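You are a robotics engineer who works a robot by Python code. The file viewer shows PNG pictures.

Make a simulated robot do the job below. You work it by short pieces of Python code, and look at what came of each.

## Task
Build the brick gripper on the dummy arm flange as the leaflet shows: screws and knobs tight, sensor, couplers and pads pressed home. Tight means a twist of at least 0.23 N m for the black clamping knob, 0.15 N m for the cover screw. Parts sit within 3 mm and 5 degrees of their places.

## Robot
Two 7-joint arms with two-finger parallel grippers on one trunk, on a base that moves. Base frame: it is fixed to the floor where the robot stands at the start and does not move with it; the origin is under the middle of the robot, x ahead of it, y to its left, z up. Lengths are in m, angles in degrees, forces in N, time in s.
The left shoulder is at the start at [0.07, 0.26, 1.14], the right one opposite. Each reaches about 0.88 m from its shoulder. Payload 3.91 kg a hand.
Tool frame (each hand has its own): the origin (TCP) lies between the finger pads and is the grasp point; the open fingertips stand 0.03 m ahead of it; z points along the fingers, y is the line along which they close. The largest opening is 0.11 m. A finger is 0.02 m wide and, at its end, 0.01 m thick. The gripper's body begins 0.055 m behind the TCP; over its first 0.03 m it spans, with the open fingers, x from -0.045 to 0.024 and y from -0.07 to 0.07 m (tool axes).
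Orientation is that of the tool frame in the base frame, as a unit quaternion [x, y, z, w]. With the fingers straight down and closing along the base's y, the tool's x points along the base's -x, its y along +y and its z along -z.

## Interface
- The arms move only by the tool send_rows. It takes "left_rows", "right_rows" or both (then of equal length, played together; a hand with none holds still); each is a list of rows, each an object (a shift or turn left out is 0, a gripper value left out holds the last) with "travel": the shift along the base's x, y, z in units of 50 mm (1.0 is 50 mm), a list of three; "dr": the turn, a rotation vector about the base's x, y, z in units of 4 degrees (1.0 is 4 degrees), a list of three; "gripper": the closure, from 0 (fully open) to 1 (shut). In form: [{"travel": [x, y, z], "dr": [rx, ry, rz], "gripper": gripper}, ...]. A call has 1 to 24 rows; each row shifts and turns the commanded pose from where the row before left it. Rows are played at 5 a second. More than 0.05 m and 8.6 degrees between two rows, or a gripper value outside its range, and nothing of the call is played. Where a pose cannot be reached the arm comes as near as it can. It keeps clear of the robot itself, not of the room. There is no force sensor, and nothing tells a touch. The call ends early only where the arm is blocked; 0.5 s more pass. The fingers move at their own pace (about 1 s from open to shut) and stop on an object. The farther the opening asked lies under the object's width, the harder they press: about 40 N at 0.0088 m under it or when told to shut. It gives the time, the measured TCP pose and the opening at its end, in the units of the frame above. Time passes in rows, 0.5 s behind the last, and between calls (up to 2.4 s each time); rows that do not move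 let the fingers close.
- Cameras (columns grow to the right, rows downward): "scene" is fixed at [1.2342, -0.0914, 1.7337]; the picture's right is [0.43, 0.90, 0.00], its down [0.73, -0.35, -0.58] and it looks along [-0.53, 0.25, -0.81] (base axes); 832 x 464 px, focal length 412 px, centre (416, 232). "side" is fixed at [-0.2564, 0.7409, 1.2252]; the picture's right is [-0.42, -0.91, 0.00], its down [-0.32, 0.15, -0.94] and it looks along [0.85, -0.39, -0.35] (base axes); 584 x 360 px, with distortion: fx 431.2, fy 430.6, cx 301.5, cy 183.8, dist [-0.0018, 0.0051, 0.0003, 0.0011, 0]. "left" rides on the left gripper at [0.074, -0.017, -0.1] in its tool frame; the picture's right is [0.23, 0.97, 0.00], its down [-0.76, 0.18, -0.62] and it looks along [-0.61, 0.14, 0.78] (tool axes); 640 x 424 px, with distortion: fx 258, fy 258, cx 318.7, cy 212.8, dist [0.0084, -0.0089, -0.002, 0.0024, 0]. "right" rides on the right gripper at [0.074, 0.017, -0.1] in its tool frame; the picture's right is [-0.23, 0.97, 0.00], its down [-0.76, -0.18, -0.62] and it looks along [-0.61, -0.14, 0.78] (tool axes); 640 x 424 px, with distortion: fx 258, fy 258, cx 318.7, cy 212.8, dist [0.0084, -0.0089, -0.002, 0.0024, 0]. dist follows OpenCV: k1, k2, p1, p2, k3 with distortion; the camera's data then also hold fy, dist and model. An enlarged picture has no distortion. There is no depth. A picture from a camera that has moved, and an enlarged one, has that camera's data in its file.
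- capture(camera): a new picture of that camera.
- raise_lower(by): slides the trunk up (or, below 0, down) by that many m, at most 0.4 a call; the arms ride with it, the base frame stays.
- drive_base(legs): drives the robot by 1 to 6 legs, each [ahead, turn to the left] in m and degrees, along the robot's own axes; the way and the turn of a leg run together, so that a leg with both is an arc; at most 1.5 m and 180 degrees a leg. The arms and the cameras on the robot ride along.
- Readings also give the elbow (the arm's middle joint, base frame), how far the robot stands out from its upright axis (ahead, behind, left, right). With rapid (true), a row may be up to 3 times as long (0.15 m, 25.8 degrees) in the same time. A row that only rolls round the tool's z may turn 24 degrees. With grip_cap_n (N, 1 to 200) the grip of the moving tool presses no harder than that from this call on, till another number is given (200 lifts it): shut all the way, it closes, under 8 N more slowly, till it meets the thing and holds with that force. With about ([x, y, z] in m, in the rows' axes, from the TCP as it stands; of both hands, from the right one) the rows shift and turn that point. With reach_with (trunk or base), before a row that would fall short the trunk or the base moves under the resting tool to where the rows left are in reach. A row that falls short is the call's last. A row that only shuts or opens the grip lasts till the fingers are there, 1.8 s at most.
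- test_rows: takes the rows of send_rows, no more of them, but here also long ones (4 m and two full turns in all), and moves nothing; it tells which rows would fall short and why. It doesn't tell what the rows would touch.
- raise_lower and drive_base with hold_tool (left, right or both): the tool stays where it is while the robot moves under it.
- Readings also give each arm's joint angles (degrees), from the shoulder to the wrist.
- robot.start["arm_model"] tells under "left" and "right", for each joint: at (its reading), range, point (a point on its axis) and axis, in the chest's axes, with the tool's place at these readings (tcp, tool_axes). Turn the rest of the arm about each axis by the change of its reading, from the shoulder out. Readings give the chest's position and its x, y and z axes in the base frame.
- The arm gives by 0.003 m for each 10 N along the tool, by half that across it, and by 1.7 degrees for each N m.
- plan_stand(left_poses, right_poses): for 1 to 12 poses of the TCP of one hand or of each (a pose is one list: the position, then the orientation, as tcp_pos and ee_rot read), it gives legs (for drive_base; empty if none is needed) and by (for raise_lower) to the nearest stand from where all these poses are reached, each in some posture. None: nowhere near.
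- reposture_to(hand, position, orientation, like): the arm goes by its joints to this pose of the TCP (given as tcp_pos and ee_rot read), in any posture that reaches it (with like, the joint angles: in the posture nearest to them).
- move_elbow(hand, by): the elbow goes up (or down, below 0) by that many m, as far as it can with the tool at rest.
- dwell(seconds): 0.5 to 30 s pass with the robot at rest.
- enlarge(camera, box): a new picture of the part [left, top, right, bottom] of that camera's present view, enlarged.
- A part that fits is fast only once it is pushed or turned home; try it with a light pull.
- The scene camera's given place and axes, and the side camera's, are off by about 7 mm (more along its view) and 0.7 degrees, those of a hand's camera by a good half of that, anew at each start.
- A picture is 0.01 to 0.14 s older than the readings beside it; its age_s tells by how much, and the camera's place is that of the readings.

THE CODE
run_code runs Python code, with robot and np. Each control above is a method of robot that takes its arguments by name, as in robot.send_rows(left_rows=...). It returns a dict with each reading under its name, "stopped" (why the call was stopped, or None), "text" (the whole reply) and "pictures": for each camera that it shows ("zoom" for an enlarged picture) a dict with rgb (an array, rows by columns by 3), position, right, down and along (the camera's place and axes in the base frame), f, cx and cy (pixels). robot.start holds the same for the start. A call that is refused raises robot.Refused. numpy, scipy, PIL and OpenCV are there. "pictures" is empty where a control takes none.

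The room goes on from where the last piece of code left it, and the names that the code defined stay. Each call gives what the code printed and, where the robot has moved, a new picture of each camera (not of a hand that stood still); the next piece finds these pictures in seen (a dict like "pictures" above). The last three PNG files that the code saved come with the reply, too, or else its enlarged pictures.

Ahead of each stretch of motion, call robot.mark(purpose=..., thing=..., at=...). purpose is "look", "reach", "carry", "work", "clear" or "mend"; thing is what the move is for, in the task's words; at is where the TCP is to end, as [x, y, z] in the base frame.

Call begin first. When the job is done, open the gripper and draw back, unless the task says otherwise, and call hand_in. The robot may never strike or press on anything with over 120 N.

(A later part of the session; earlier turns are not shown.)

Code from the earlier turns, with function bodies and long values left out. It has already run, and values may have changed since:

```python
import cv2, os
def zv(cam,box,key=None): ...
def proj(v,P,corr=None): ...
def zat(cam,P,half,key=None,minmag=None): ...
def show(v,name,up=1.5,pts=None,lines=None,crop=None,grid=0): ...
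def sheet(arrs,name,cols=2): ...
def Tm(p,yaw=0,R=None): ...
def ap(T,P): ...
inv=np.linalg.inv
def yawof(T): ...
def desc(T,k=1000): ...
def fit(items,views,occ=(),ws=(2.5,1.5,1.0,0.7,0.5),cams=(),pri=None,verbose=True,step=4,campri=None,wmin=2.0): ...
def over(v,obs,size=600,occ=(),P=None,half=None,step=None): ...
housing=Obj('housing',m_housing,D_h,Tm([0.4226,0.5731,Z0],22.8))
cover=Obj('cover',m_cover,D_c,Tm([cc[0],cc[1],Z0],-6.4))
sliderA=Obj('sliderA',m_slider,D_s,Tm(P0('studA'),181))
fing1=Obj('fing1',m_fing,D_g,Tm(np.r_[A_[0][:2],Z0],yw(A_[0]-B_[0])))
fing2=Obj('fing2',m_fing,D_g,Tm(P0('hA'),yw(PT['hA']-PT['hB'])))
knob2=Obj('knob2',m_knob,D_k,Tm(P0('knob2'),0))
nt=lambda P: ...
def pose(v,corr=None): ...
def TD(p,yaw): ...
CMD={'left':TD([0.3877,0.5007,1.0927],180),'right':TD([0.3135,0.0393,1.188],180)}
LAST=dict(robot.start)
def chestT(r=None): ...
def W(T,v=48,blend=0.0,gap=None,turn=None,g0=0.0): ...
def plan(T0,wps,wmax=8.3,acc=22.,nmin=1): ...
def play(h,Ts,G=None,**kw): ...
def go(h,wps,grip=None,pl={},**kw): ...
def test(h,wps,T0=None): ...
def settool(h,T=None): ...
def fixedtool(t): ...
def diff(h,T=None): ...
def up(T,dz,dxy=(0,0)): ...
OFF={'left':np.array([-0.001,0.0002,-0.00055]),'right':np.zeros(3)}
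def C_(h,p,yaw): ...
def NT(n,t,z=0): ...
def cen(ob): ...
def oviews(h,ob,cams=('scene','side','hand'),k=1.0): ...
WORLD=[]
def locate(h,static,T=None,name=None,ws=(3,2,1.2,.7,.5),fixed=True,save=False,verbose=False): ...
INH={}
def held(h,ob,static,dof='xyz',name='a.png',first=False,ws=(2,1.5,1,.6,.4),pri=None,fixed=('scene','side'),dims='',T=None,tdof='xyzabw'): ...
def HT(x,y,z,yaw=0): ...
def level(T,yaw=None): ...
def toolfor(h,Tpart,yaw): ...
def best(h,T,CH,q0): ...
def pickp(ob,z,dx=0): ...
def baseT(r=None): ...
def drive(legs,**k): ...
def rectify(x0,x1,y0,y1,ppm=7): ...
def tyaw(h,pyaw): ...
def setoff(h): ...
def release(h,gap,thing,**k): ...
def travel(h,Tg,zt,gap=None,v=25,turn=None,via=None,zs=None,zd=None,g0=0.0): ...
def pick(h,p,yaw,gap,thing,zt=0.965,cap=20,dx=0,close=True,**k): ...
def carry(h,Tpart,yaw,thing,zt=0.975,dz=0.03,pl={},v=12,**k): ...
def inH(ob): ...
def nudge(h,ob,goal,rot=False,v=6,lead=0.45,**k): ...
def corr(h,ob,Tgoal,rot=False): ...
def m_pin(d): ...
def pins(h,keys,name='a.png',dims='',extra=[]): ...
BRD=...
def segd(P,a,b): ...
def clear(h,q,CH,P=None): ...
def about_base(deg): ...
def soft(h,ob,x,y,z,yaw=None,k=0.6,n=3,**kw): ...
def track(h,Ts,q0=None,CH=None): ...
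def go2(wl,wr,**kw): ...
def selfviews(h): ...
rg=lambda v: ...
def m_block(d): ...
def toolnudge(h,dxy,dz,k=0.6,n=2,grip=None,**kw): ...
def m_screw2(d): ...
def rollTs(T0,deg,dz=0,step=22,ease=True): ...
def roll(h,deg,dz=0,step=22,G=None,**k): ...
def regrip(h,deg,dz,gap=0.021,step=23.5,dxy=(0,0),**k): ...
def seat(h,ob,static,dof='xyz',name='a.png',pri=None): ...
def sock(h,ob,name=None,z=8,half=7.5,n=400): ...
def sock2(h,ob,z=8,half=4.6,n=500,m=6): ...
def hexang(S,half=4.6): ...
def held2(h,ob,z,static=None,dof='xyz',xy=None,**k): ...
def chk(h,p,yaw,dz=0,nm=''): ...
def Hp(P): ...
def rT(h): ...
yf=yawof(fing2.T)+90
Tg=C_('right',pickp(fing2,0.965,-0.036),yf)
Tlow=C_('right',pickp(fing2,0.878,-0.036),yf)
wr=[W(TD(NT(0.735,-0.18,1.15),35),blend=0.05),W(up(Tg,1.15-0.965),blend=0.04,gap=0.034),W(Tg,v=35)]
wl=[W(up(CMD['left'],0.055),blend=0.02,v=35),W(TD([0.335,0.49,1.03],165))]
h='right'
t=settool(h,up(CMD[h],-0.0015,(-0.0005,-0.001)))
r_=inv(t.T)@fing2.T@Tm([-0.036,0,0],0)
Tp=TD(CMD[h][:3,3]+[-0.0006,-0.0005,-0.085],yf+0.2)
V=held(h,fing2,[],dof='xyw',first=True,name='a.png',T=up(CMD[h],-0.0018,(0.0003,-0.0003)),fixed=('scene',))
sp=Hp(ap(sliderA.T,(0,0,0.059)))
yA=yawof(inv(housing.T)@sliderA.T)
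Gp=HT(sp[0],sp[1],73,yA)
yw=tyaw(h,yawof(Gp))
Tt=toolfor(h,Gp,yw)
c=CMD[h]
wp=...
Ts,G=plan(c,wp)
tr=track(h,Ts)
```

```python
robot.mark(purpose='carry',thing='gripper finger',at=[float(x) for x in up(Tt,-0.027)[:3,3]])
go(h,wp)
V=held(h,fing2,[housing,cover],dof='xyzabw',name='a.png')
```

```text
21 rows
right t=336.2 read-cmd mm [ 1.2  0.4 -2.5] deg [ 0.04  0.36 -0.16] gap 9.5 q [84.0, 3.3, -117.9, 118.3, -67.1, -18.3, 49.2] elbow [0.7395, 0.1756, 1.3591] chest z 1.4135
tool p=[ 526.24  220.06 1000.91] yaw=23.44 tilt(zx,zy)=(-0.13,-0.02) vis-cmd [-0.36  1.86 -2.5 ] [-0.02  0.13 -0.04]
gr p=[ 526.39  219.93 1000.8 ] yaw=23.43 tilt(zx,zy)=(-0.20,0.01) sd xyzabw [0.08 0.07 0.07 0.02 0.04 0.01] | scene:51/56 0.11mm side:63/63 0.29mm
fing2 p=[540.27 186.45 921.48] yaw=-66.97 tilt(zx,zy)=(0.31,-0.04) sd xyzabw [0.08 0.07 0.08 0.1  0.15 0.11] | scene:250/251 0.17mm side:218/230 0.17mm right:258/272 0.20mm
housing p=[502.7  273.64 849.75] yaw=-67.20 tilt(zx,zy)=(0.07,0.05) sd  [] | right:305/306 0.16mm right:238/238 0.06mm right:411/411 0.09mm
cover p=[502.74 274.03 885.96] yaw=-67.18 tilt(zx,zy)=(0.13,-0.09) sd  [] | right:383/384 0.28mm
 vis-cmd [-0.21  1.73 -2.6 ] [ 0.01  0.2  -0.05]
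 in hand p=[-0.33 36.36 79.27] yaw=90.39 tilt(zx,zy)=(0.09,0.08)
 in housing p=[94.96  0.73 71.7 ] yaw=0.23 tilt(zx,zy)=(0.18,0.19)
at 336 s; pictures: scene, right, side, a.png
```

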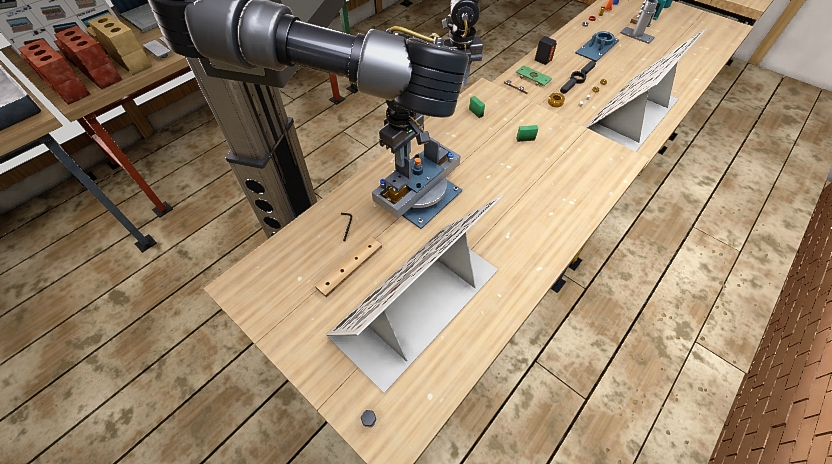

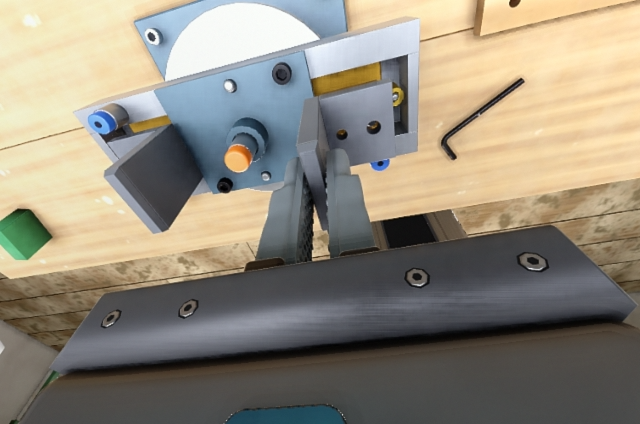

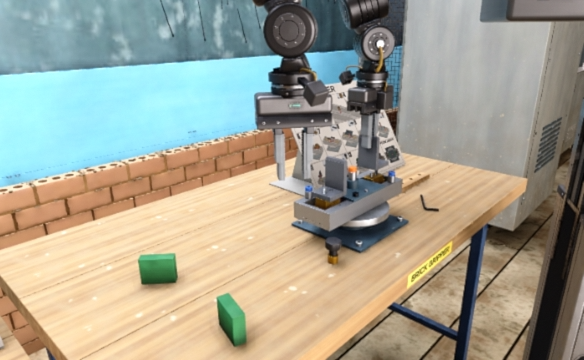

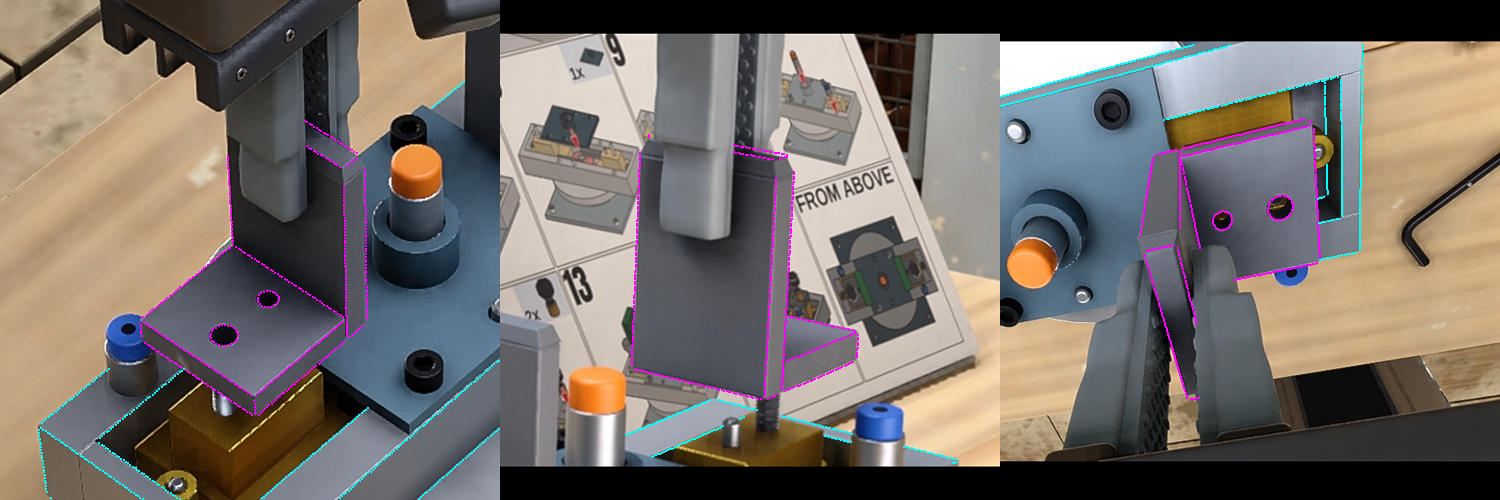

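```python
sp=np.array([95.5,0.0]); pp=Hp(ap(sliderA.T,(-0.021,0,0.046))); print(pp)
soft(h,fing2,sp[0],sp[1],68.6,yaw=0.5,k=0.75,n=2)
V=held(h,fing2,[housing,cover],dof='xyzabw',name=None); e=inH(fing2)
assert np.hypot(*(e[:2]-sp))<0.6, e
setoff(h); d=housing.T[:3,:3]@np.r_[(sp-e[:2])*0.0006,0]; c=CMD[h]
play(h,[up(c,-0.002,d[:2]),up(c,-0.005,d[:2]),up(c,-0.0085,d[:2]),up(c,-0.012,d[:2])])
V=held(h,fing2,[housing,cover],dof='xyzabw',name='b.png',T=rT(h))
e=inH(fing2); pe=Hp(ap(fing2.T,(-0.021,0,0))); print(pe-pp)
if e[2]<58 and abs((pe-pp)[1])<0.7:
    c=CMD[h]; dz=(44.3-e[2])/1000; play(h,[up(c,dz*k) for k in(0.25,0.5,0.75,1)])
    V=held(h,fing2,[housing,cover],dof='xyzabw',name='a.png',T=rT(h))
```

```text
[74.6064 -0.2548 53.9114]
right t=336.9 read-cmd mm [ 1.3 -0.4 -2.1] deg [ 0.04  0.36 -0.37] gap 9.5 q [83.7, 3.2, -118.1, 118.3, -67.1, -18.6, 49.2] elbow [0.7404, 0.1741, 1.358] chest z 1.4135
tool p=[525.59 218.9  998.73] yaw=23.46 tilt(zx,zy)=(-0.14,-0.07) vis-cmd [-0.54  1.34 -1.57] [-0.07  0.14 -0.23]
gr p=[525.63 218.87 998.72] yaw=23.46 tilt(zx,zy)=(-0.17,-0.06) sd xyzabw [0.08 0.07 0.07 0.02 0.04 0.01] | scene:51/56 0.14mm side:63/63 0.37mm
fing2 p=[539.41 185.34 919.26] yaw=-66.95 tilt(zx,zy)=(0.58,-0.08) sd xyzabw [0.08 0.07 0.08 0.09 0.15 0.11] | scene:244/246 0.18mm side:220/230 0.14mm right:255/270 0.17mm
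housing p=[502.7  273.64 849.75] yaw=-67.20 tilt(zx,zy)=(0.07,0.05) sd  [] | right:297/297 0.18mm right:226/226 0.05mm right:392/394 0.08mm
cover p=[502.74 274.03 885.96] yaw=-67.18 tilt(zx,zy)=(0.13,-0.09) sd  [] | right:380/382 0.24mm
 vis-cmd [-0.49  1.31 -1.59] [-0.06  0.17 -0.23]
 in hand p=[-0.47 36.26 79.45] yaw=90.41 tilt(zx,zy)=(0.32,0.30)
 in housing p=[95.65 -0.49 69.48] yaw=0.24 tilt(zx,zy)=(0.32,0.41)
right t=338.0 read-cmd mm [ 1.7 -0.2 -2.5] deg [ 0.04  0.36 -0.37] gap 9.5 q [82.1, 3.3, -118.8, 116.6, -66.4, -19.7, 47.5] elbow [0.7369, 0.1753, 1.3483] chest z 1.4135
tool p=[525.63 219.25 986.46] yaw=23.46 tilt(zx,zy)=(-0.17,-0.05) vis-cmd [-0.73  1.49 -1.85] [-0.05  0.17 -0.23]
gr p=[525.67 219.19 986.42] yaw=23.46 tilt(zx,zy)=(-0.19,-0.03) sd xyzabw [0.07 0.08 0.08 0.03 0.04 0.01] | scene:50/56 0.27mm side:62/62 0.56mm
fing2 p=[539.67 185.44 907.09] yaw=-66.83 tilt(zx,zy)=(0.20,0.03) sd xyzabw [0.09 0.08 0.1  0.1  0.15 0.11] | scene:239/239 0.17mm side:220/230 0.22mm right:258/271 0.17mm
housing p=[502.7  273.64 849.75] yaw=-67.20 tilt(zx,zy)=(0.07,0.05) sd  [] | right:289/291 0.15mm right:228/228 0.05mm right:407/408 0.05mm
cover p=[502.74 274.03 885.96] yaw=-67.18 tilt(zx,zy)=(0.13,-0.09) sd  [] | right:368/370 0.24mm
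 vis-cmd [-0.69  1.43 -1.88] [-0.03  0.19 -0.23]
 in hand p=[-0.34 36.6  79.31] yaw=90.29 tilt(zx,zy)=(0.01,0.01)
 in housing p=[95.65 -0.19 57.31] yaw=0.37 tilt(zx,zy)=(0.07,0.11)
[ 0.042  -0.0737  3.4219]
right t=339.3 read-cmd mm [0.5 0.5 0.4] deg [-0.   -0.   -0.37] gap 9.5 q [80.8, 3.1, -119.5, 115.0, -66.0, -20.7, 46.2] elbow [0.737, 0.1739, 1.3376] chest z 1.4132
tool p=[525.18 219.05 975.6 ] yaw=23.51 tilt(zx,zy)=(0.04,-0.06) vis-cmd [-1.18  1.28  0.3 ] [-0.06 -0.04 -0.17]
gr p=[525.2  218.94 975.53] yaw=23.50 tilt(zx,zy)=(0.03,-0.02) sd xyzabw [0.07 0.07 0.07 0.03 0.04 0.01] | scene:50/56 0.25mm side:61/62 0.37mm
fing2 p=[539.39 185.4  896.07] yaw=-66.97 tilt(zx,zy)=(0.08,-0.14) sd xyzabw [0.08 0.07 0.08 0.09 0.15 0.11] | scene:233/233 0.18mm side:213/224 0.19mm right:252/262 0.16mm
housing p=[502.7  273.64 849.75] yaw=-67.20 tilt(zx,zy)=(0.07,0.05) sd  [] | right:295/295 0.16mm right:229/229 0.04mm right:410/411 0.06mm
cover p=[502.74 274.03 885.96] yaw=-67.18 tilt(zx,zy)=(0.13,-0.09) sd  [] | right:365/367 0.25mm
 vis-cmd [-1.16  1.18  0.23] [-0.02 -0.03 -0.18]
 in hand p=[-0.39 36.37 79.47] yaw=90.47 tilt(zx,zy)=(0.04,0.19)
 in housing p=[95.58 -0.45 46.29] yaw=0.23 tilt(zx,zy)=(0.18,-0.06)
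at 339 s; pictures: scene, right, side, b.png, a.png
```

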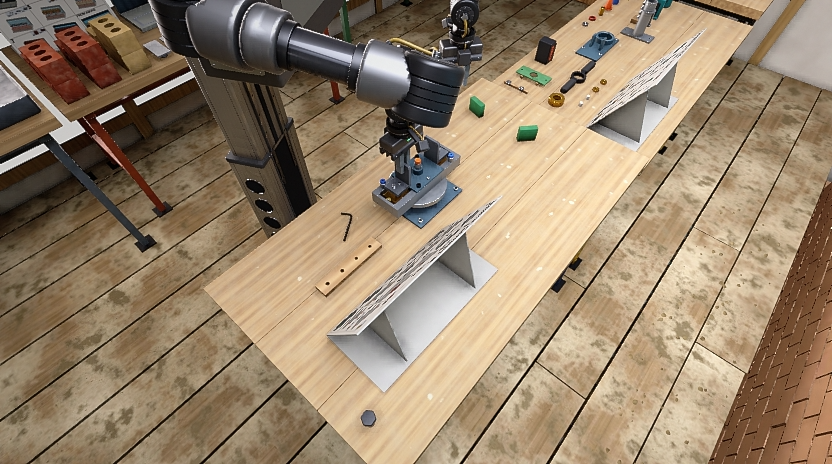

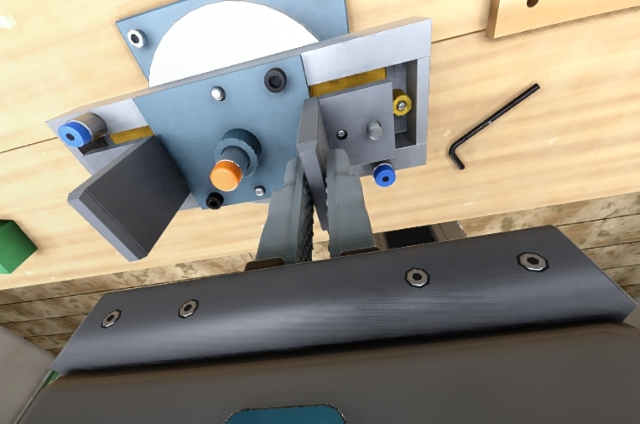

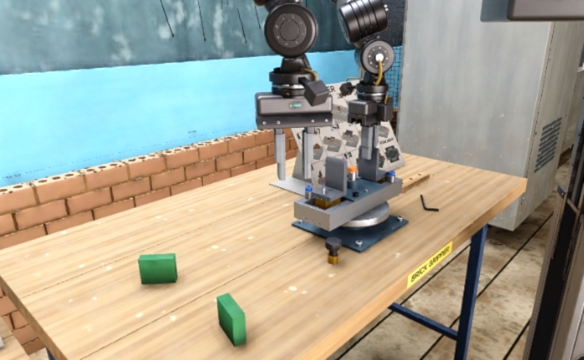

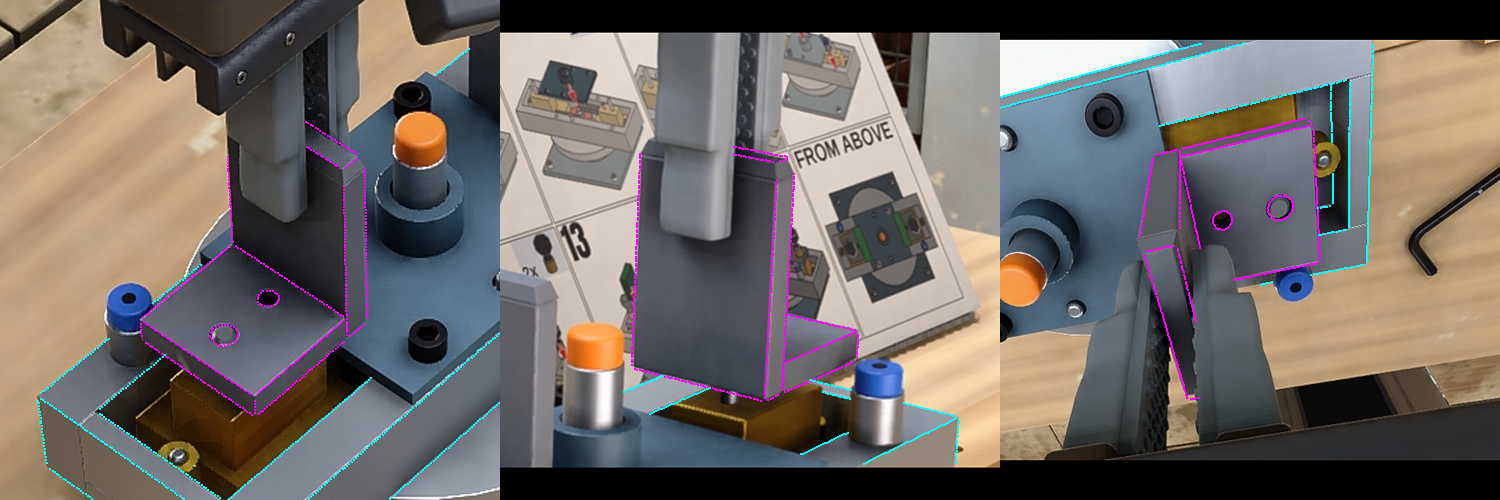

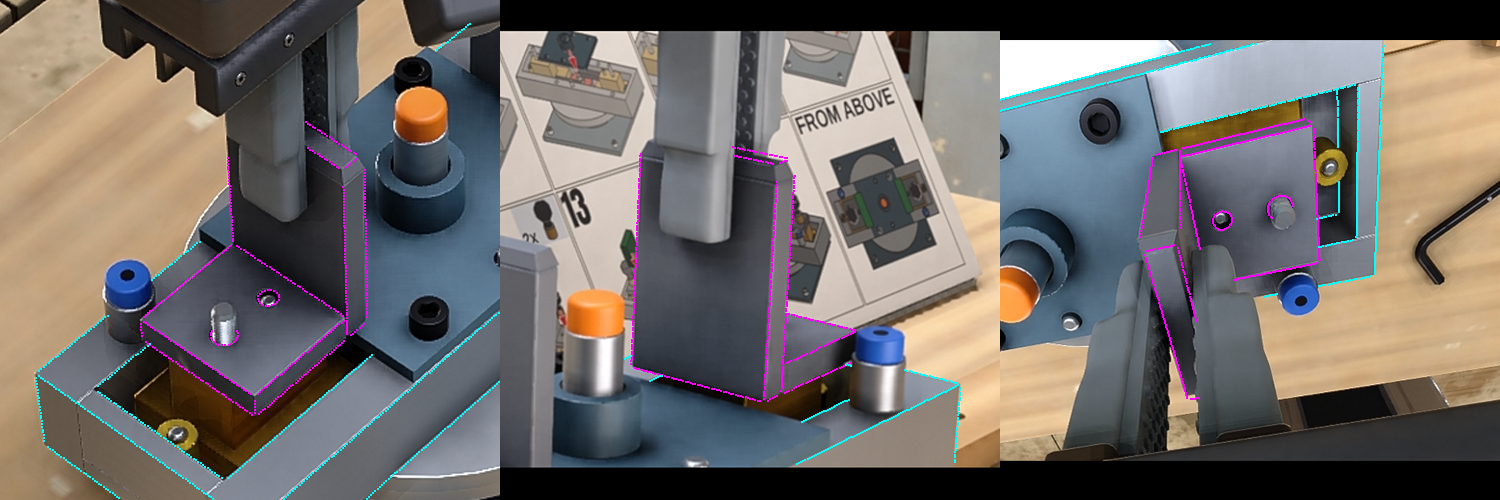

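```python
c=CMD[h]; robot.mark(purpose='clear',thing='gripper finger',at=[float(x) for x in up(c,0.06)[:3,3]])
play(h,[up(c,0.0018),up(c,0.0018)],[None,0.028]); WORLD.append(fing2)
tl=settool('left',up(CMD['left'],-0.0006,(-0.002,-0.0022))); V={tl.name:fixedtool(tl)}; fit([(tl,'xyzabw','')],V,WORLD,ws=(3,2,1.2,.7,.5)); print(tl.d)
v=zat('side',ap(tl.T,(0,0,0.0)),0.035)
# the picture, rectified onto the plane through the fingers' near edge
out=[]
for x in(0.0,):
    ys=np.linspace(-0.04,0.04,800); zs=np.linspace(-0.03,0.04,700); Y,Z=np.meshgrid(ys,zs); Q=np.c_[np.full(Y.size,x),Y.ravel(),Z.ravel()]@tl.T[:3,:3].T+tl.T[:3,3]
    uv=proj(v,Q).reshape(700,800,2).astype(np.float32)-0.5; a=cv2.remap(v['rgb'],uv[...,0],uv[...,1],cv2.INTER_CUBIC).copy()
    for k in range(0,800,50): cv2.line(a,(k,0),(k,699),(255,0,0),1); cv2.putText(a,str(k//10-40),(k+2,15),0,.45,(255,0,0),1)
    for k in range(0,700,50): cv2.line(a,(0,k),(799,k),(255,0,0),1); cv2.putText(a,str(k//10-30),(2,k-3),0,.45,(255,0,0),1)
    out.append(a)
sheet(out,'a.png',1); print((inv(tl.T)@np.r_[pose(v)[0],1])[:3])
OFF[h]=np.array([0.0003,-0.0005,-0.002])
for yk in(59.4,119.4):
    Tg=C_(h,pickp(knob2,0.7995+0.0465+0.020),yk)
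    wp=[W(up(CMD[h],0.055),blend=0.02,v=35),W(TD(NT(0.74,-0.36,1.14),(23.5+yk)/2+10),blend=0.06),W(up(Tg,1.14-Tg[2,3]),blend=0.04,gap=0.045),W(Tg,v=35)]
    Ts,G=plan(CMD[h],wp); tr=track(h,Ts); print(np.round(np.c_[tr,[np.r_[nt(T[:3,3])[:2],T[2,3]]*1000 for T in Ts]]).astype(int))
```

```text
right t=340.0 read-cmd mm [ 0.5  0.7 -1.6] deg [-0.   -0.   -0.26] gap 28.5 q [80.8, 3.0, -119.5, 115.0, -66.0, -20.7, 46.3] elbow [0.737, 0.1739, 1.3376] chest z 1.4113
gl p=[ 332.4   487.6  1029.14] yaw=165.10 tilt(zx,zy)=(0.02,-0.22) sd xyzabw [0.59 0.28 0.14 0.15 0.29 0.22] | scene:48/90 0.18mm side:134/134 0.09mm
{'g': 28.299999999999997, 'sx': np.float64(23.5066541388985), 'yo': np.float64(0.8754301198037365), 'hw': np.float64(9.797933647877288), 'zt': np.float64(29.304659125847454), 'a': np.float64(46.00120656695302), 'b': np.float64(25.255994259422074), 'sz': -65, 'r1': np.float64(1.8540781543208846), 'r2': np.float64(0.8820708011726646)}
[ 0.637   0.0965 -0.198 ]
[[  82    3 -119  117  -67  -20   48    0  147  570   -2  988]
 [  86    3 -116  121  -69  -17   52    0  167  570   -3 1018]
 [  89    7 -116  127  -69  -16   51    0  153  582  -28 1040]
 [  91   14 -117  133  -69  -17   46    0  130  601  -69 1052]
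 [  93   22 -118  137  -69  -17   39    0  118  621 -110 1065]
 [  96   31 -119  141  -69  -17   30    0  120  640 -151 1077]
 [  98   41 -120  143  -70  -15   19    0  135  660 -192 1089]
 [ 102   51 -121  143  -71  -12    6    0  125  679 -233 1102]
 [ 106   61 -121  142  -73   -9   -8    0  108  699 -274 1114]
 [ 110   70 -121  139  -77   -5  -22    0   94  719 -315 1126]
 [ 114   77 -121  133  -81   -1  -38    0   86  744 -353 1136]
 [ 116   81 -121  123  -83    0  -52    0   60  777 -386 1140]
 [ 116   81 -121  112  -83    1  -65    0   32  815 -414 1140]
 [ 115   79 -122  100  -82    3  -77    0   22  853 -441 1140]
 [ 114   76 -123   87  -80    6  -89    0   44  891 -468 1139]
 [ 109   74 -125   80  -75    8  -95    0   52  911 -482 1114]
 [ 104   73 -126   78  -69    9  -94    0   48  913 -483 1080]
 [  98   71 -127   76  -62    9  -93    0   29  913 -483 1046]
 [  93   70 -128   74  -56   10  -92    0    1  913 -483 1012]
 [  87   67 -128   71  -50   11  -92    0  -10  913 -483  977]
 [  81   64 -128   66  -45   13  -91    0    3  913 -483  943]
 [  74   61 -128   61  -40   15  -90    0   20  913 -483  909]
 [  69   58 -127   55  -36   17  -89    0   23  913 -483  879]
 [  67   56 -127   53  -34   18  -88    0   19  913 -483  868]]
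[[  82    3 -119  117  -67  -20   48    0  147  570   -2  988]
 [  86    3 -116  121  -69  -17   52    0  168  570   -3 1019]
 [  89    7 -116  127  -69  -16   48    0  152  583  -30 1040]
 [  91   15 -117  133  -69  -17   40    0  129  602  -71 1053]
 [  94   23 -118  138  -69  -17   29    0  117  622 -113 1065]
 [  96   32 -119  141  -69  -17   16    0  120  642 -154 1078]
 [  99   42 -120  143  -70  -15    1    0  135  662 -196 1090]
 [ 102   52 -121  143  -71  -12  -15    0  124  682 -237 1103]
 [ 106   63 -121  141  -74   -8  -33    0  105  701 -279 1116]
 [ 111   72 -121  138  -78   -4  -51    0   93  722 -320 1128]
 [ 114   78 -121  131  -81   -1  -71    0   83  748 -359 1137]
 [ 115   81 -121  122  -83    0  -90    0   57  781 -389 1140]
 [ 115   81 -121  111  -83    2 -109    0   30  818 -416 1140]
 [ 115   79 -122  100  -82    3 -128    0   23  856 -443 1140]
 [ 114   76 -123   87  -80    6 -146    0   44  892 -468 1139]
 [ 110   74 -125   80  -75    8 -154    0   52  911 -482 1118]
 [ 105   73 -126   78  -69    9 -154    0   48  913 -483 1084]
 [  99   72 -127   77  -63    9 -153    0   48  913 -483 1049]
 [  93   70 -128   74  -57   10 -153    0   29  913 -483 1014]
 [  87   67 -128   71  -51   11 -152    0   21  913 -483  979]
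 [  81   64 -128   67  -45   13 -151    0   19  913 -483  945]
 [  75   61 -128   61  -40   15 -150    0   29  913 -483  910]
 [  69   58 -127   55  -36   17 -149    0   23  913 -483  879]
 [  67   56 -127   53  -34   19 -148    0   19  913 -483  868]]
at 340 s; pictures: scene, right, side, a.png
```

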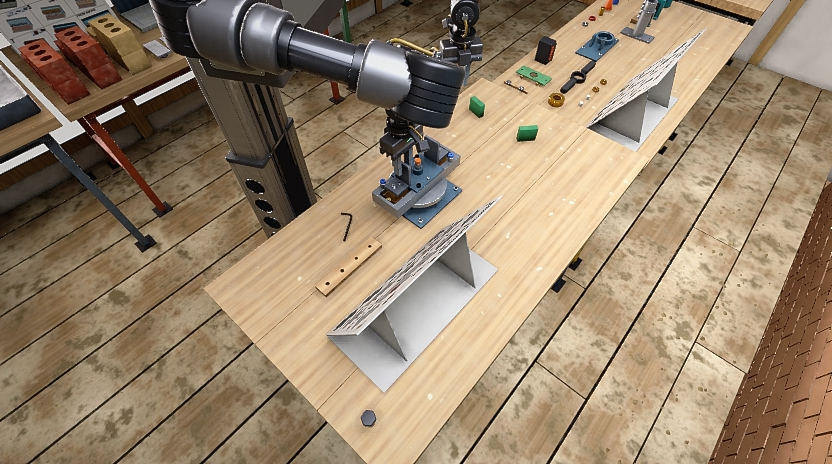

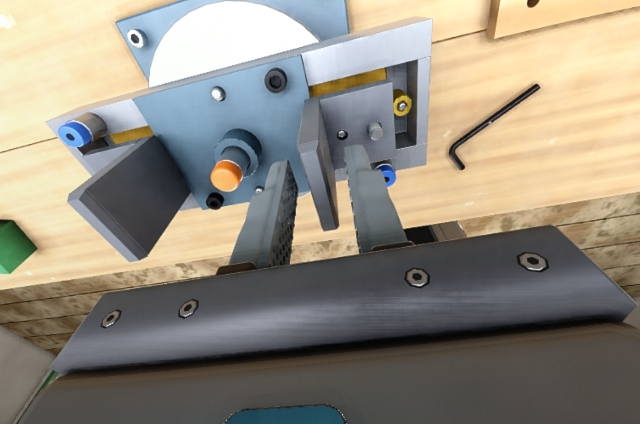

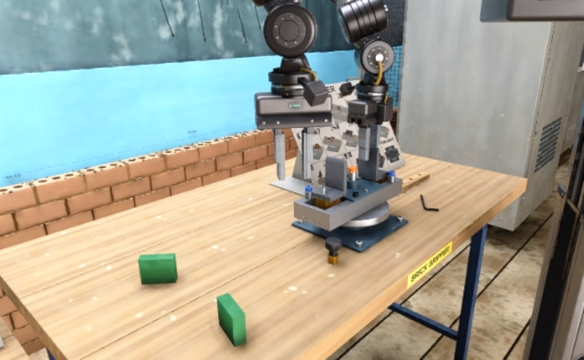

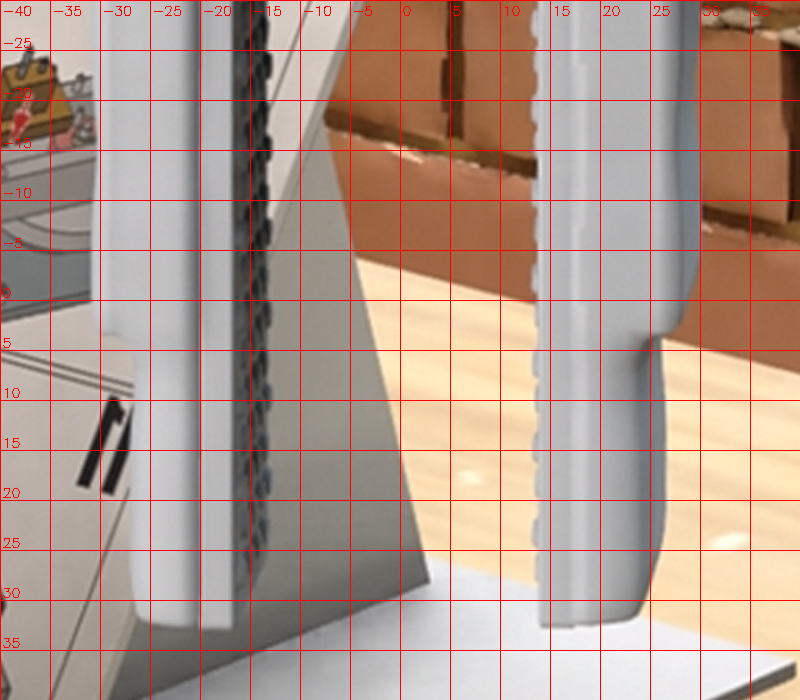

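```python
yk=-0.6
Tg=C_(h,pickp(knob2,0.7995+0.0465+0.020),yk); Th=up(Tg,0.11)
wp=[W(up(CMD[h],0.055),blend=0.02,v=35),W(TD(NT(0.765,-0.30,1.14),10),blend=0.06),W(up(Tg,1.145-Tg[2,3]),blend=0.035,gap=0.045),W(Th,v=35)]
Ts,G=plan(CMD[h],wp+[W(Tg)]); tr=track(h,Ts); print(np.round(np.c_[tr,[np.r_[nt(T[:3,3])[:2],T[2,3]]*1000 for T in Ts]]).astype(int)); test(h,wp+[W(Tg)])
print(BRD.shape, np.round(np.array([np.r_[nt(p)[:2],p[2]] for p in BRD]).min(0),3), np.round(np.array([np.r_[nt(p)[:2],p[2]] for p in BRD]).max(0),3))
v=zv('scene',[300,290,460,440]); show(v,'a.png',1.5,pts=BRD[::3])
```

```text
[[  82    3 -119  117  -67  -20   48    0  147  570   -2  988]
 [  86    3 -116  121  -69  -17   52    0  168  570   -3 1019]
 [  89    8 -116  126  -69  -15   53    0  149  586  -27 1041]
 [  92   16 -116  131  -69  -15   52    0  121  611  -65 1055]
 [  94   24 -117  135  -69  -15   48    0  104  636 -104 1069]
 [  97   33 -118  137  -69  -13   43    0  103  661 -142 1083]
 [ 100   42 -119  137  -69  -11   36    0  117  686 -180 1096]
 [ 104   51 -120  136  -71   -7   28    0  103  711 -218 1110]
 [ 107   59 -120  134  -73   -4   20    0   88  736 -256 1124]
 [ 111   66 -121  129  -76   -1   11    0   71  763 -294 1135]
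 [ 113   71 -122  122  -78    1    1    0   50  791 -332 1141]
 [ 115   74 -122  114  -80    3   -8    0   31  821 -369 1142]
 [ 115   76 -123  104  -80    4  -17    0   23  851 -406 1143]
 [ 115   76 -124   93  -81    5  -26    0   32  881 -443 1144]
 [ 113   74 -125   82  -79    8  -33    0   55  907 -476 1137]
 [ 108   73 -126   79  -72    9  -34    0   50  913 -483 1104]
 [ 103   72 -127   78  -66    9  -34    0   48  913 -483 1069]
 [  97   71 -128   76  -60   10  -33    0   48  913 -483 1035]
 [  91   69 -129   73  -54   11  -32    0   35  913 -483 1000]
 [  87   67 -129   71  -50   12  -31    0   32  913 -483  978]
 [  83   65 -129   68  -46   13  -31    0   33  913 -483  954]
 [  75   61 -129   62  -40   15  -29    0   33  913 -483  911]
 [  69   57 -128   55  -35   18  -28    0   23  913 -483  879]
 [  67   56 -128   53  -34   19  -28    0   19  913 -483  868]]
24 rows
every row is in reach
(1032, 3) [ 0.694 -0.424  0.8  ] [0.89  0.004 1.066]
at 340 s; pictures: scene, side, a.png
```

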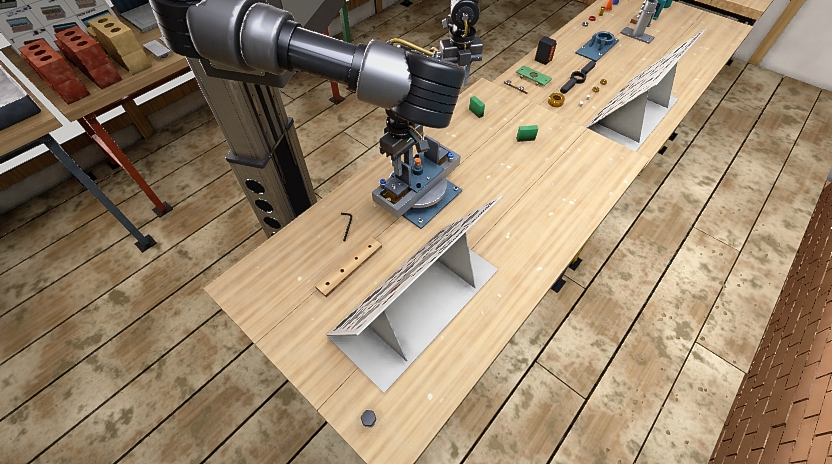

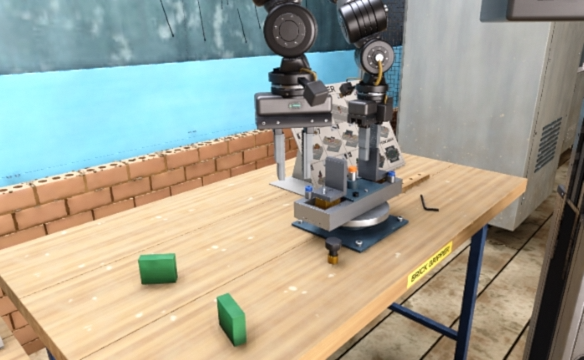

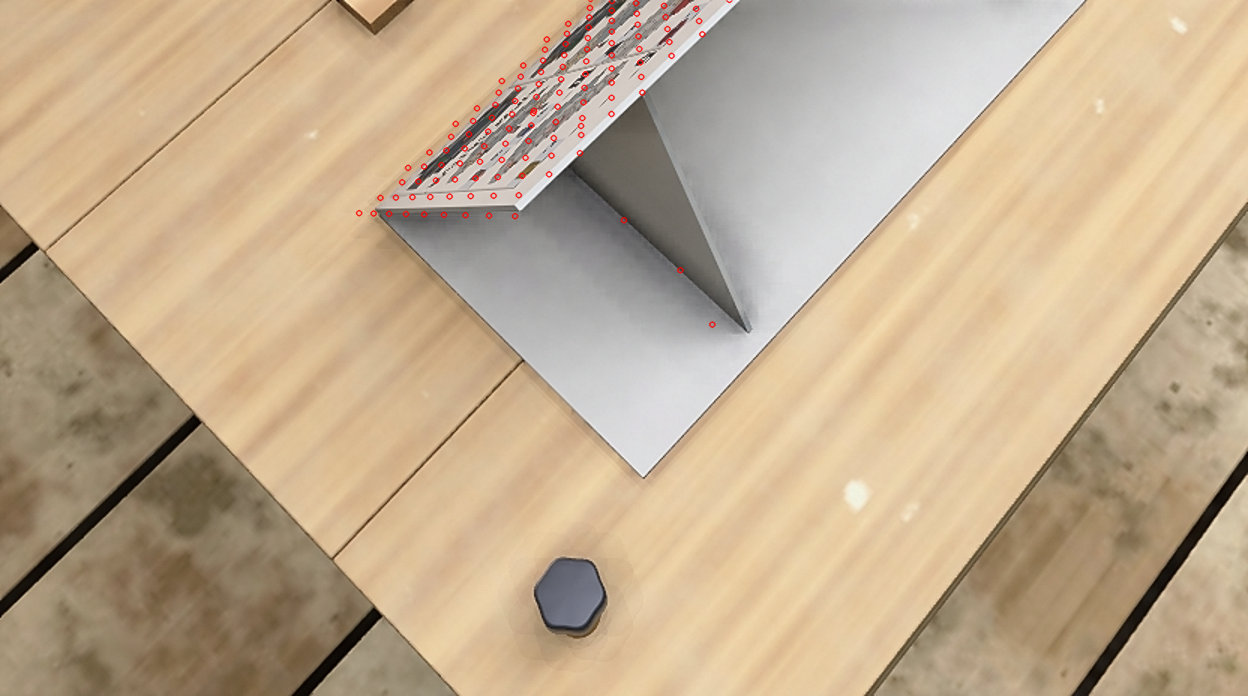

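```python
robot.mark(purpose='reach',thing='clamping knob',at=[float(x) for x in Tg[:3,3]])
go(h,wp)
print('clear',clear(h,np.array(LAST['right_joint angles']),chestT())); print(np.round(track(h,[up(Th,-0.03),up(Th,-0.06),up(Th,-0.09),Tg])))
t=settool(h,up(CMD[h],-0.002,(0.0003,-0.0005))); V={t.name:fixedtool(t)}; knob2.pri=[2,2,0.5,.2,.2,3]; V[knob2.name]=oviews(h,knob2,('scene','hand'),1.2)
fit([(t,'xyzabw',''),(knob2,'xyw','')],V,WORLD,ws=(3,2,1.2,.7,.5)); print(diff(h))
sheet([over(v,[t],450,occ=WORLD) for v in V[t.name]]+[over(v,[knob2],450,occ=[t]+WORLD) for v in V[knob2.name]],'a.png',4)
print(knob2.T[:3,3]-t.T[:3,3], yawof(knob2.T))
```

```text
21 rows
right t=344.6 read-cmd mm [ 0.4 -0.5 -2.6] deg [-0.11  0.12 -0.09] gap 45.5 q [84.1, 66.9, -125.2, 69.2, -50.8, 11.2, -32.4] elbow [0.8695, -0.2028, 1.3827] chest z 1.4171
clear (np.float64(0.03365075079357485), 4)
[[  79.   65. -125.   66.  -46.   12.  -32.    0.   33.]
 [  74.   62. -125.   61.  -42.   14.  -31.    0.   33.]
 [  69.   58. -125.   56.  -38.   16.  -30.    0.   26.]
 [  65.   56. -125.   51.  -35.   18.  -30.    0.   20.]]
gr p=[1027.67  -93.17  970.89] yaw=-0.78 tilt(zx,zy)=(-0.10,0.35) sd xyzabw [0.15 0.11 0.49 0.06 0.04 0.15] | scene:60/62 0.13mm side:14/74 0.42mm
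knob2 p=[1028.25  -93.25  799.5 ] yaw=59.26 tilt(zx,zy)=(0.00,0.00) sd xyw [0.1  0.11 0.5 ] | scene:102/108 0.25mm right:192/224 0.15mm
(array([-0.62,  0.15, -7.11]), array([ 0.35,  0.1 , -0.18]))
[ 0.0006 -0.0001 -0.1714] 59.26328150007095
at 345 s; pictures: scene, right, side, a.png
```

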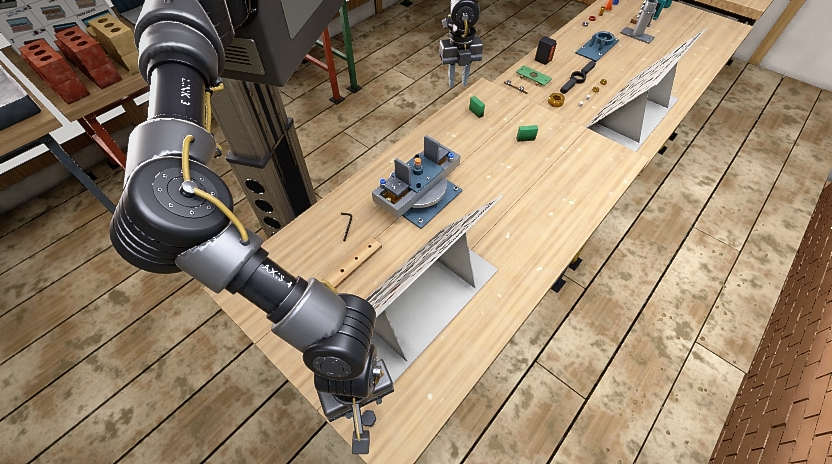

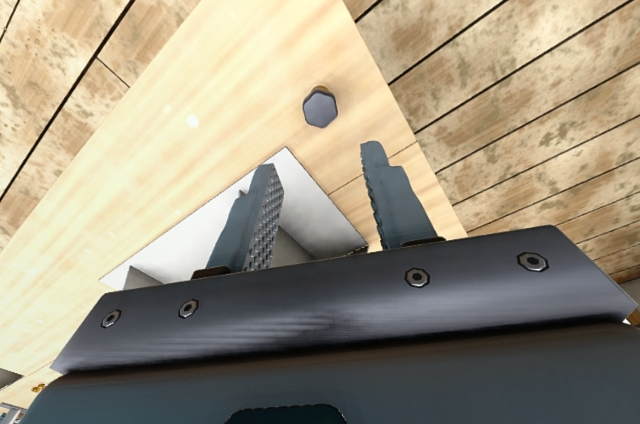

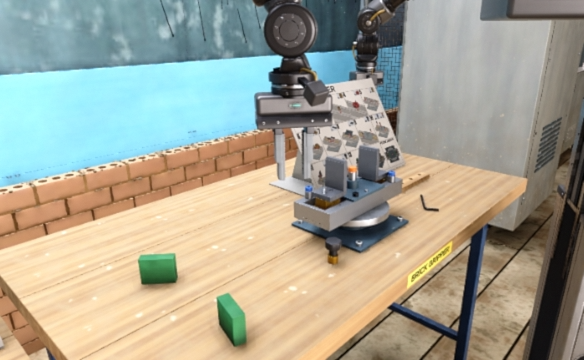

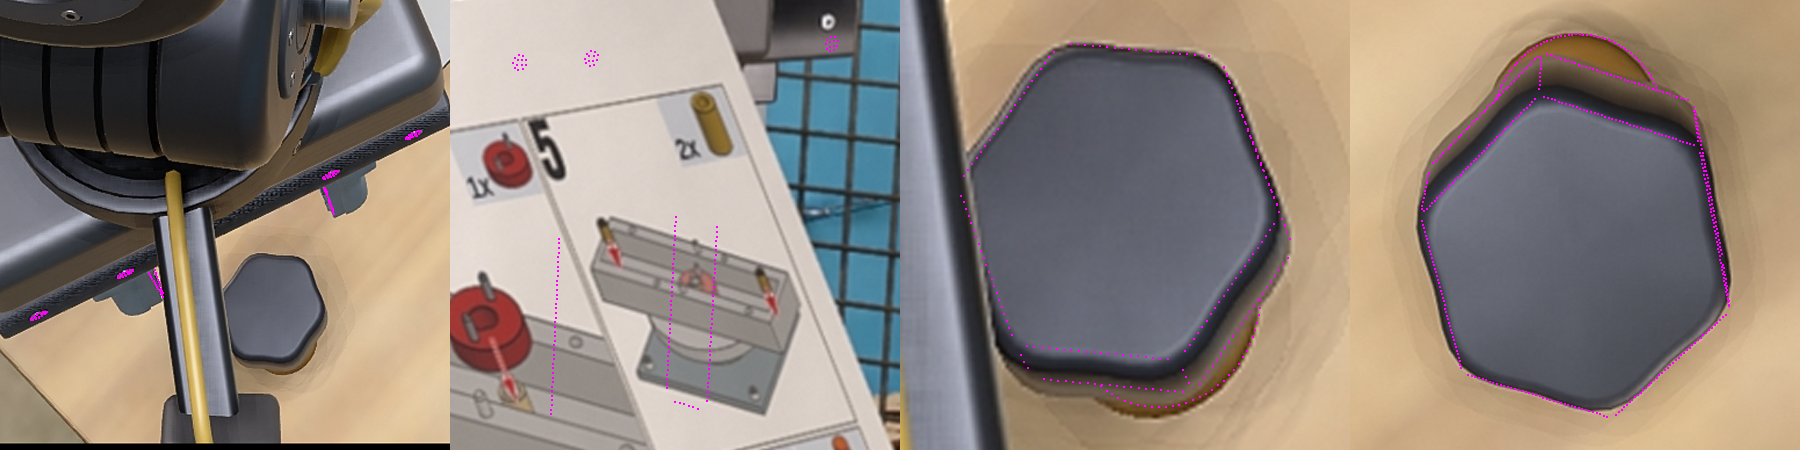

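```python
Tp=up(Tg,0.006,(0.0002,0.0)); go(h,[W(Tp,v=30)])
print('clear',clear(h,np.array(LAST['right_joint angles']),chestT()))
t=settool(h,up(CMD[h],-0.0026,(0.0,0.0))); t.pri=[2,2,1,.3,.3,.3]; V={t.name:[v for v in fixedtool(t) if v['cam']=='scene']}; knob2.pri=[2,2,0.5,.2,.2,3]; V[knob2.name]=oviews(h,knob2,('hand',),1.2)
fit([(t,'xyzabw',''),(knob2,'xyw','')],V,WORLD,ws=(3,2,1.2,.7,.5)); print(diff(h))
sheet([over(v,[t],450,occ=WORLD) for v in V[t.name]]+[over(v,[knob2],450,occ=[t]+WORLD) for v in V[knob2.name]],'a.png',4)
r_=inv(t.T)@knob2.T@Tm([0,0,0.04],0); print(desc(r_))
```

```text
5 rows
right t=346.2 read-cmd mm [-0.5 -1.4  0.1] deg [-0.11  0.12 -0.09] gap 45.5 q [64.3, 56.9, -120.4, 51.6, -38.4, 17.0, -32.4] elbow [0.8628, -0.1527, 1.3015] chest z 1.415
clear (np.float64(0.022373414214845143), 2)
gr p=[1028.06  -93.27  870.18] yaw=-0.56 tilt(zx,zy)=(0.03,-0.25) sd xyzabw [0.2  0.2  0.3  0.14 0.14 0.16] | scene:43/48 0.19mm
knob2 p=[1029.01  -93.94  799.5 ] yaw=59.73 tilt(zx,zy)=(0.00,0.00) sd xyw [0.3  0.24 0.58] | right:234/260 0.15mm
(array([-0.44,  0.05, -3.82]), array([-0.25, -0.03,  0.04]))
p=[ 0.95  0.53 30.68] yaw=-60.29 tilt(zx,zy)=(0.03,0.25)
at 346 s; pictures: scene, right, side, a.png
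```

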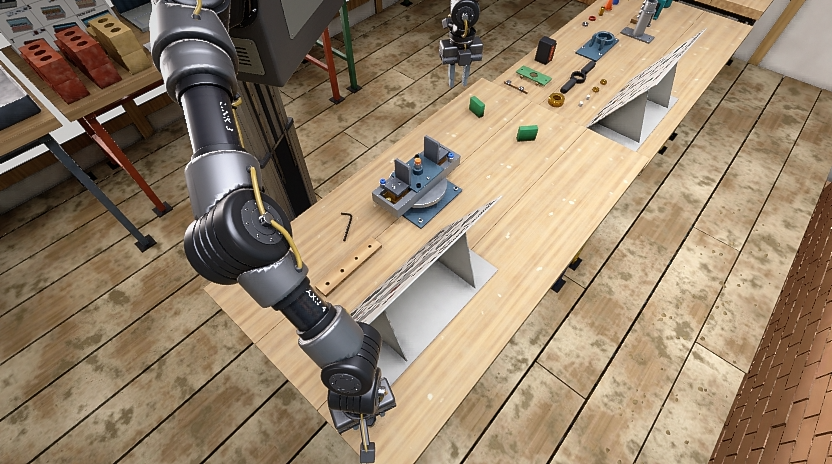

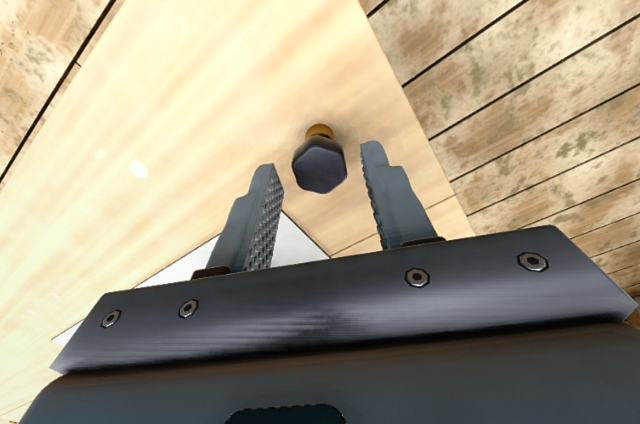

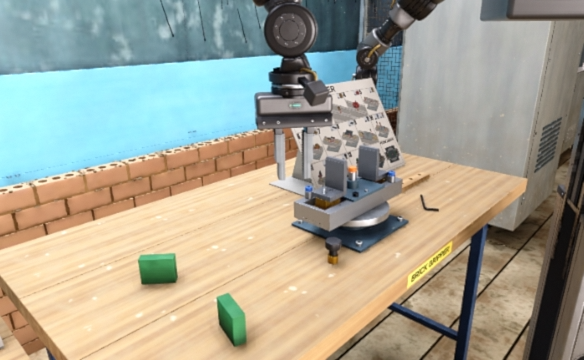

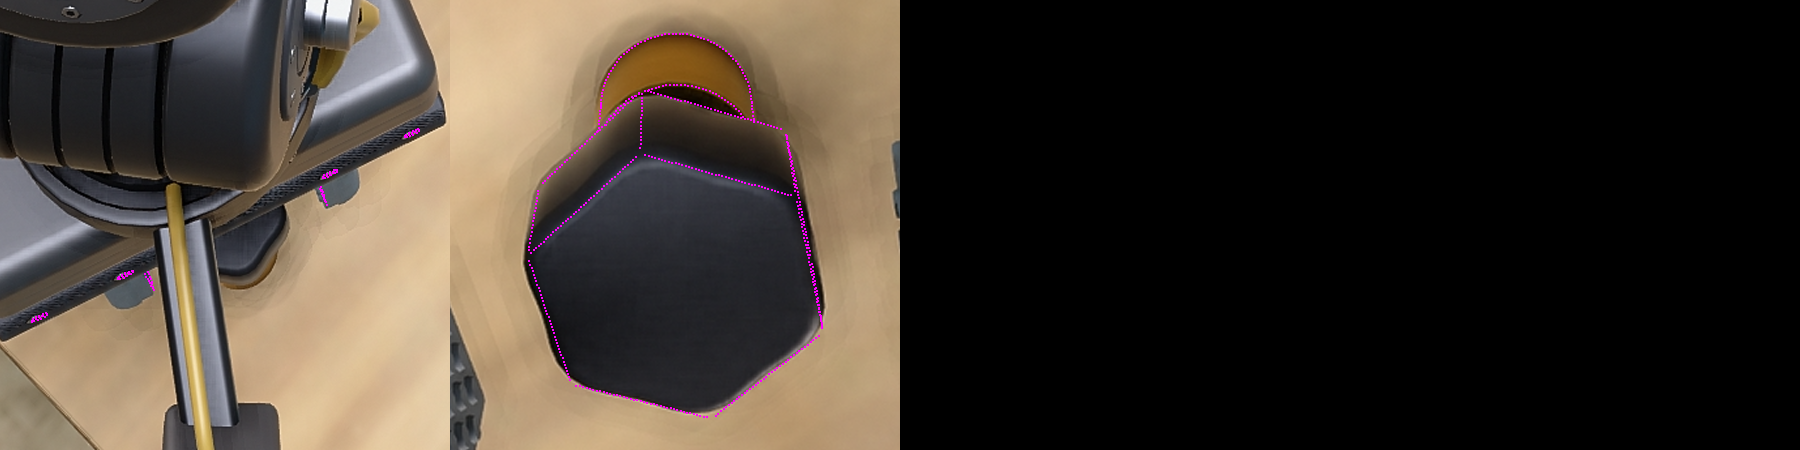

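```python
toolnudge(h,(0.0003,0.0004),-0.0055,k=0.8,n=1,grip=0.0,grip_cap_n=200)
t=settool(h,up(CMD[h],-0.0026,(-0.0003,0.0))); INH[h]=inv(t.T)@knob2.T; INH[h][:2,3]=0; print(desc(INH[h]))
assert 0.023<LAST['right_finger_gap']<0.030
OFF[h]=np.array([-0.0008,0.0012,-0.0019])
fing2.pri=[1,1,.5,.5,.5,1]; 
Gp=HT(95.5,-0.1,74); Tt=toolfor(h,Gp,150); c=CMD[h]
wp=[W(up(c,1.178-c[2,3]),blend=0.03,v=42),W(TD(NT(0.775,-0.27,1.178),65),blend=0.05),W(up(Tt,0.035),blend=0.018),W(Tt,v=12)]
Ts,G=plan(c,wp); tr=track(h,Ts); print(np.round(np.c_[tr,[np.r_[nt((T@INH[h])[:3,3])[:2],(T@INH[h])[2,3]]*1000 for T in Ts]]).astype(int)); test(h,wp)
```

```text
right t=347.0 read-cmd mm [ 0.9 -1.6 -2. ] deg [-0.11  0.12 -0.09] gap 28.0 q [63.3, 56.0, -120.4, 49.7, -37.8, 17.9, -32.5] elbow [0.8607, -0.1516, 1.2936] chest z 1.415
p=[ 0.   0.  66.4] yaw=-60.33 tilt(zx,zy)=(0.00,0.00)
[[  65   58 -120   53  -39   16  -33    0   24  913 -484  812]
 [  71   61 -121   59  -43   14  -33    0   33  913 -484  843]
 [  78   65 -121   66  -49   11  -34    0   34  913 -484  884]
 [  84   69 -120   71  -55    9  -34    0   33  913 -484  925]
 [  91   71 -120   74  -62    8  -35    0   48  913 -484  965]
 [  97   73 -119   77  -69    7  -35    0   49  913 -484 1006]
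 [ 104   74 -118   78  -76    7  -36    0   53  913 -484 1047]
 [ 109   75 -116   78  -83    6  -37    0   73  913 -483 1088]
 [ 120   74 -127   84  -84    9  -36    0   78  903 -469 1110]
 [ 121   74 -126   92  -84    8  -37    0   65  887 -444 1112]
 [ 121   74 -126   99  -84    7  -38    0   59  870 -417 1112]
 [ 121   73 -125  105  -83    7  -38    0   58  853 -391 1112]
 [ 121   72 -124  111  -82    7  -39    0   59  836 -365 1112]
 [ 120   70 -124  116  -81    7  -40    0   64  819 -339 1112]
 [ 119   67 -123  121  -79    6  -41    0   72  803 -313 1112]
 [ 118   64 -123  125  -77    6  -41    0   80  785 -287 1110]
 [ 116   60 -122  129  -75    4  -42    0   87  767 -263 1103]
 [ 114   56 -122  132  -73    2  -43    0   96  748 -240 1092]
 [ 110   51 -121  135  -71   -1  -45    0  105  729 -218 1078]
 [ 107   46 -121  136  -69   -5  -46    0  114  710 -196 1063]
 [ 104   41 -120  137  -68   -8  -48    0  123  690 -174 1049]
 [ 101   35 -120  138  -67  -11  -50    0  112  671 -152 1035]
 [  98   29 -120  137  -67  -13  -53    0  108  651 -131 1021]
 [  95   23 -119  136  -67  -16  -56    0  111  632 -109 1006]
 [  93   18 -119  134  -67  -17  -60    0  121  613  -87  992]
 [  90   12 -119  132  -68  -18  -65    0  136  593  -65  978]
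 [  88    8 -119  129  -68  -19  -70    0  152  577  -47  966]
 [  87    7 -119  127  -67  -20  -73    0  157  572  -41  957]
 [  85    6 -120  126  -67  -21  -74    0  153  570  -39  946]
 [  84    6 -121  124  -67  -22  -75    0  147  570  -39  934]
 [  83    6 -121  123  -66  -23  -76    0  143  570  -39  926]]
31 rows
every row is in reach
at 347 s; pictures: scene, right, side
```

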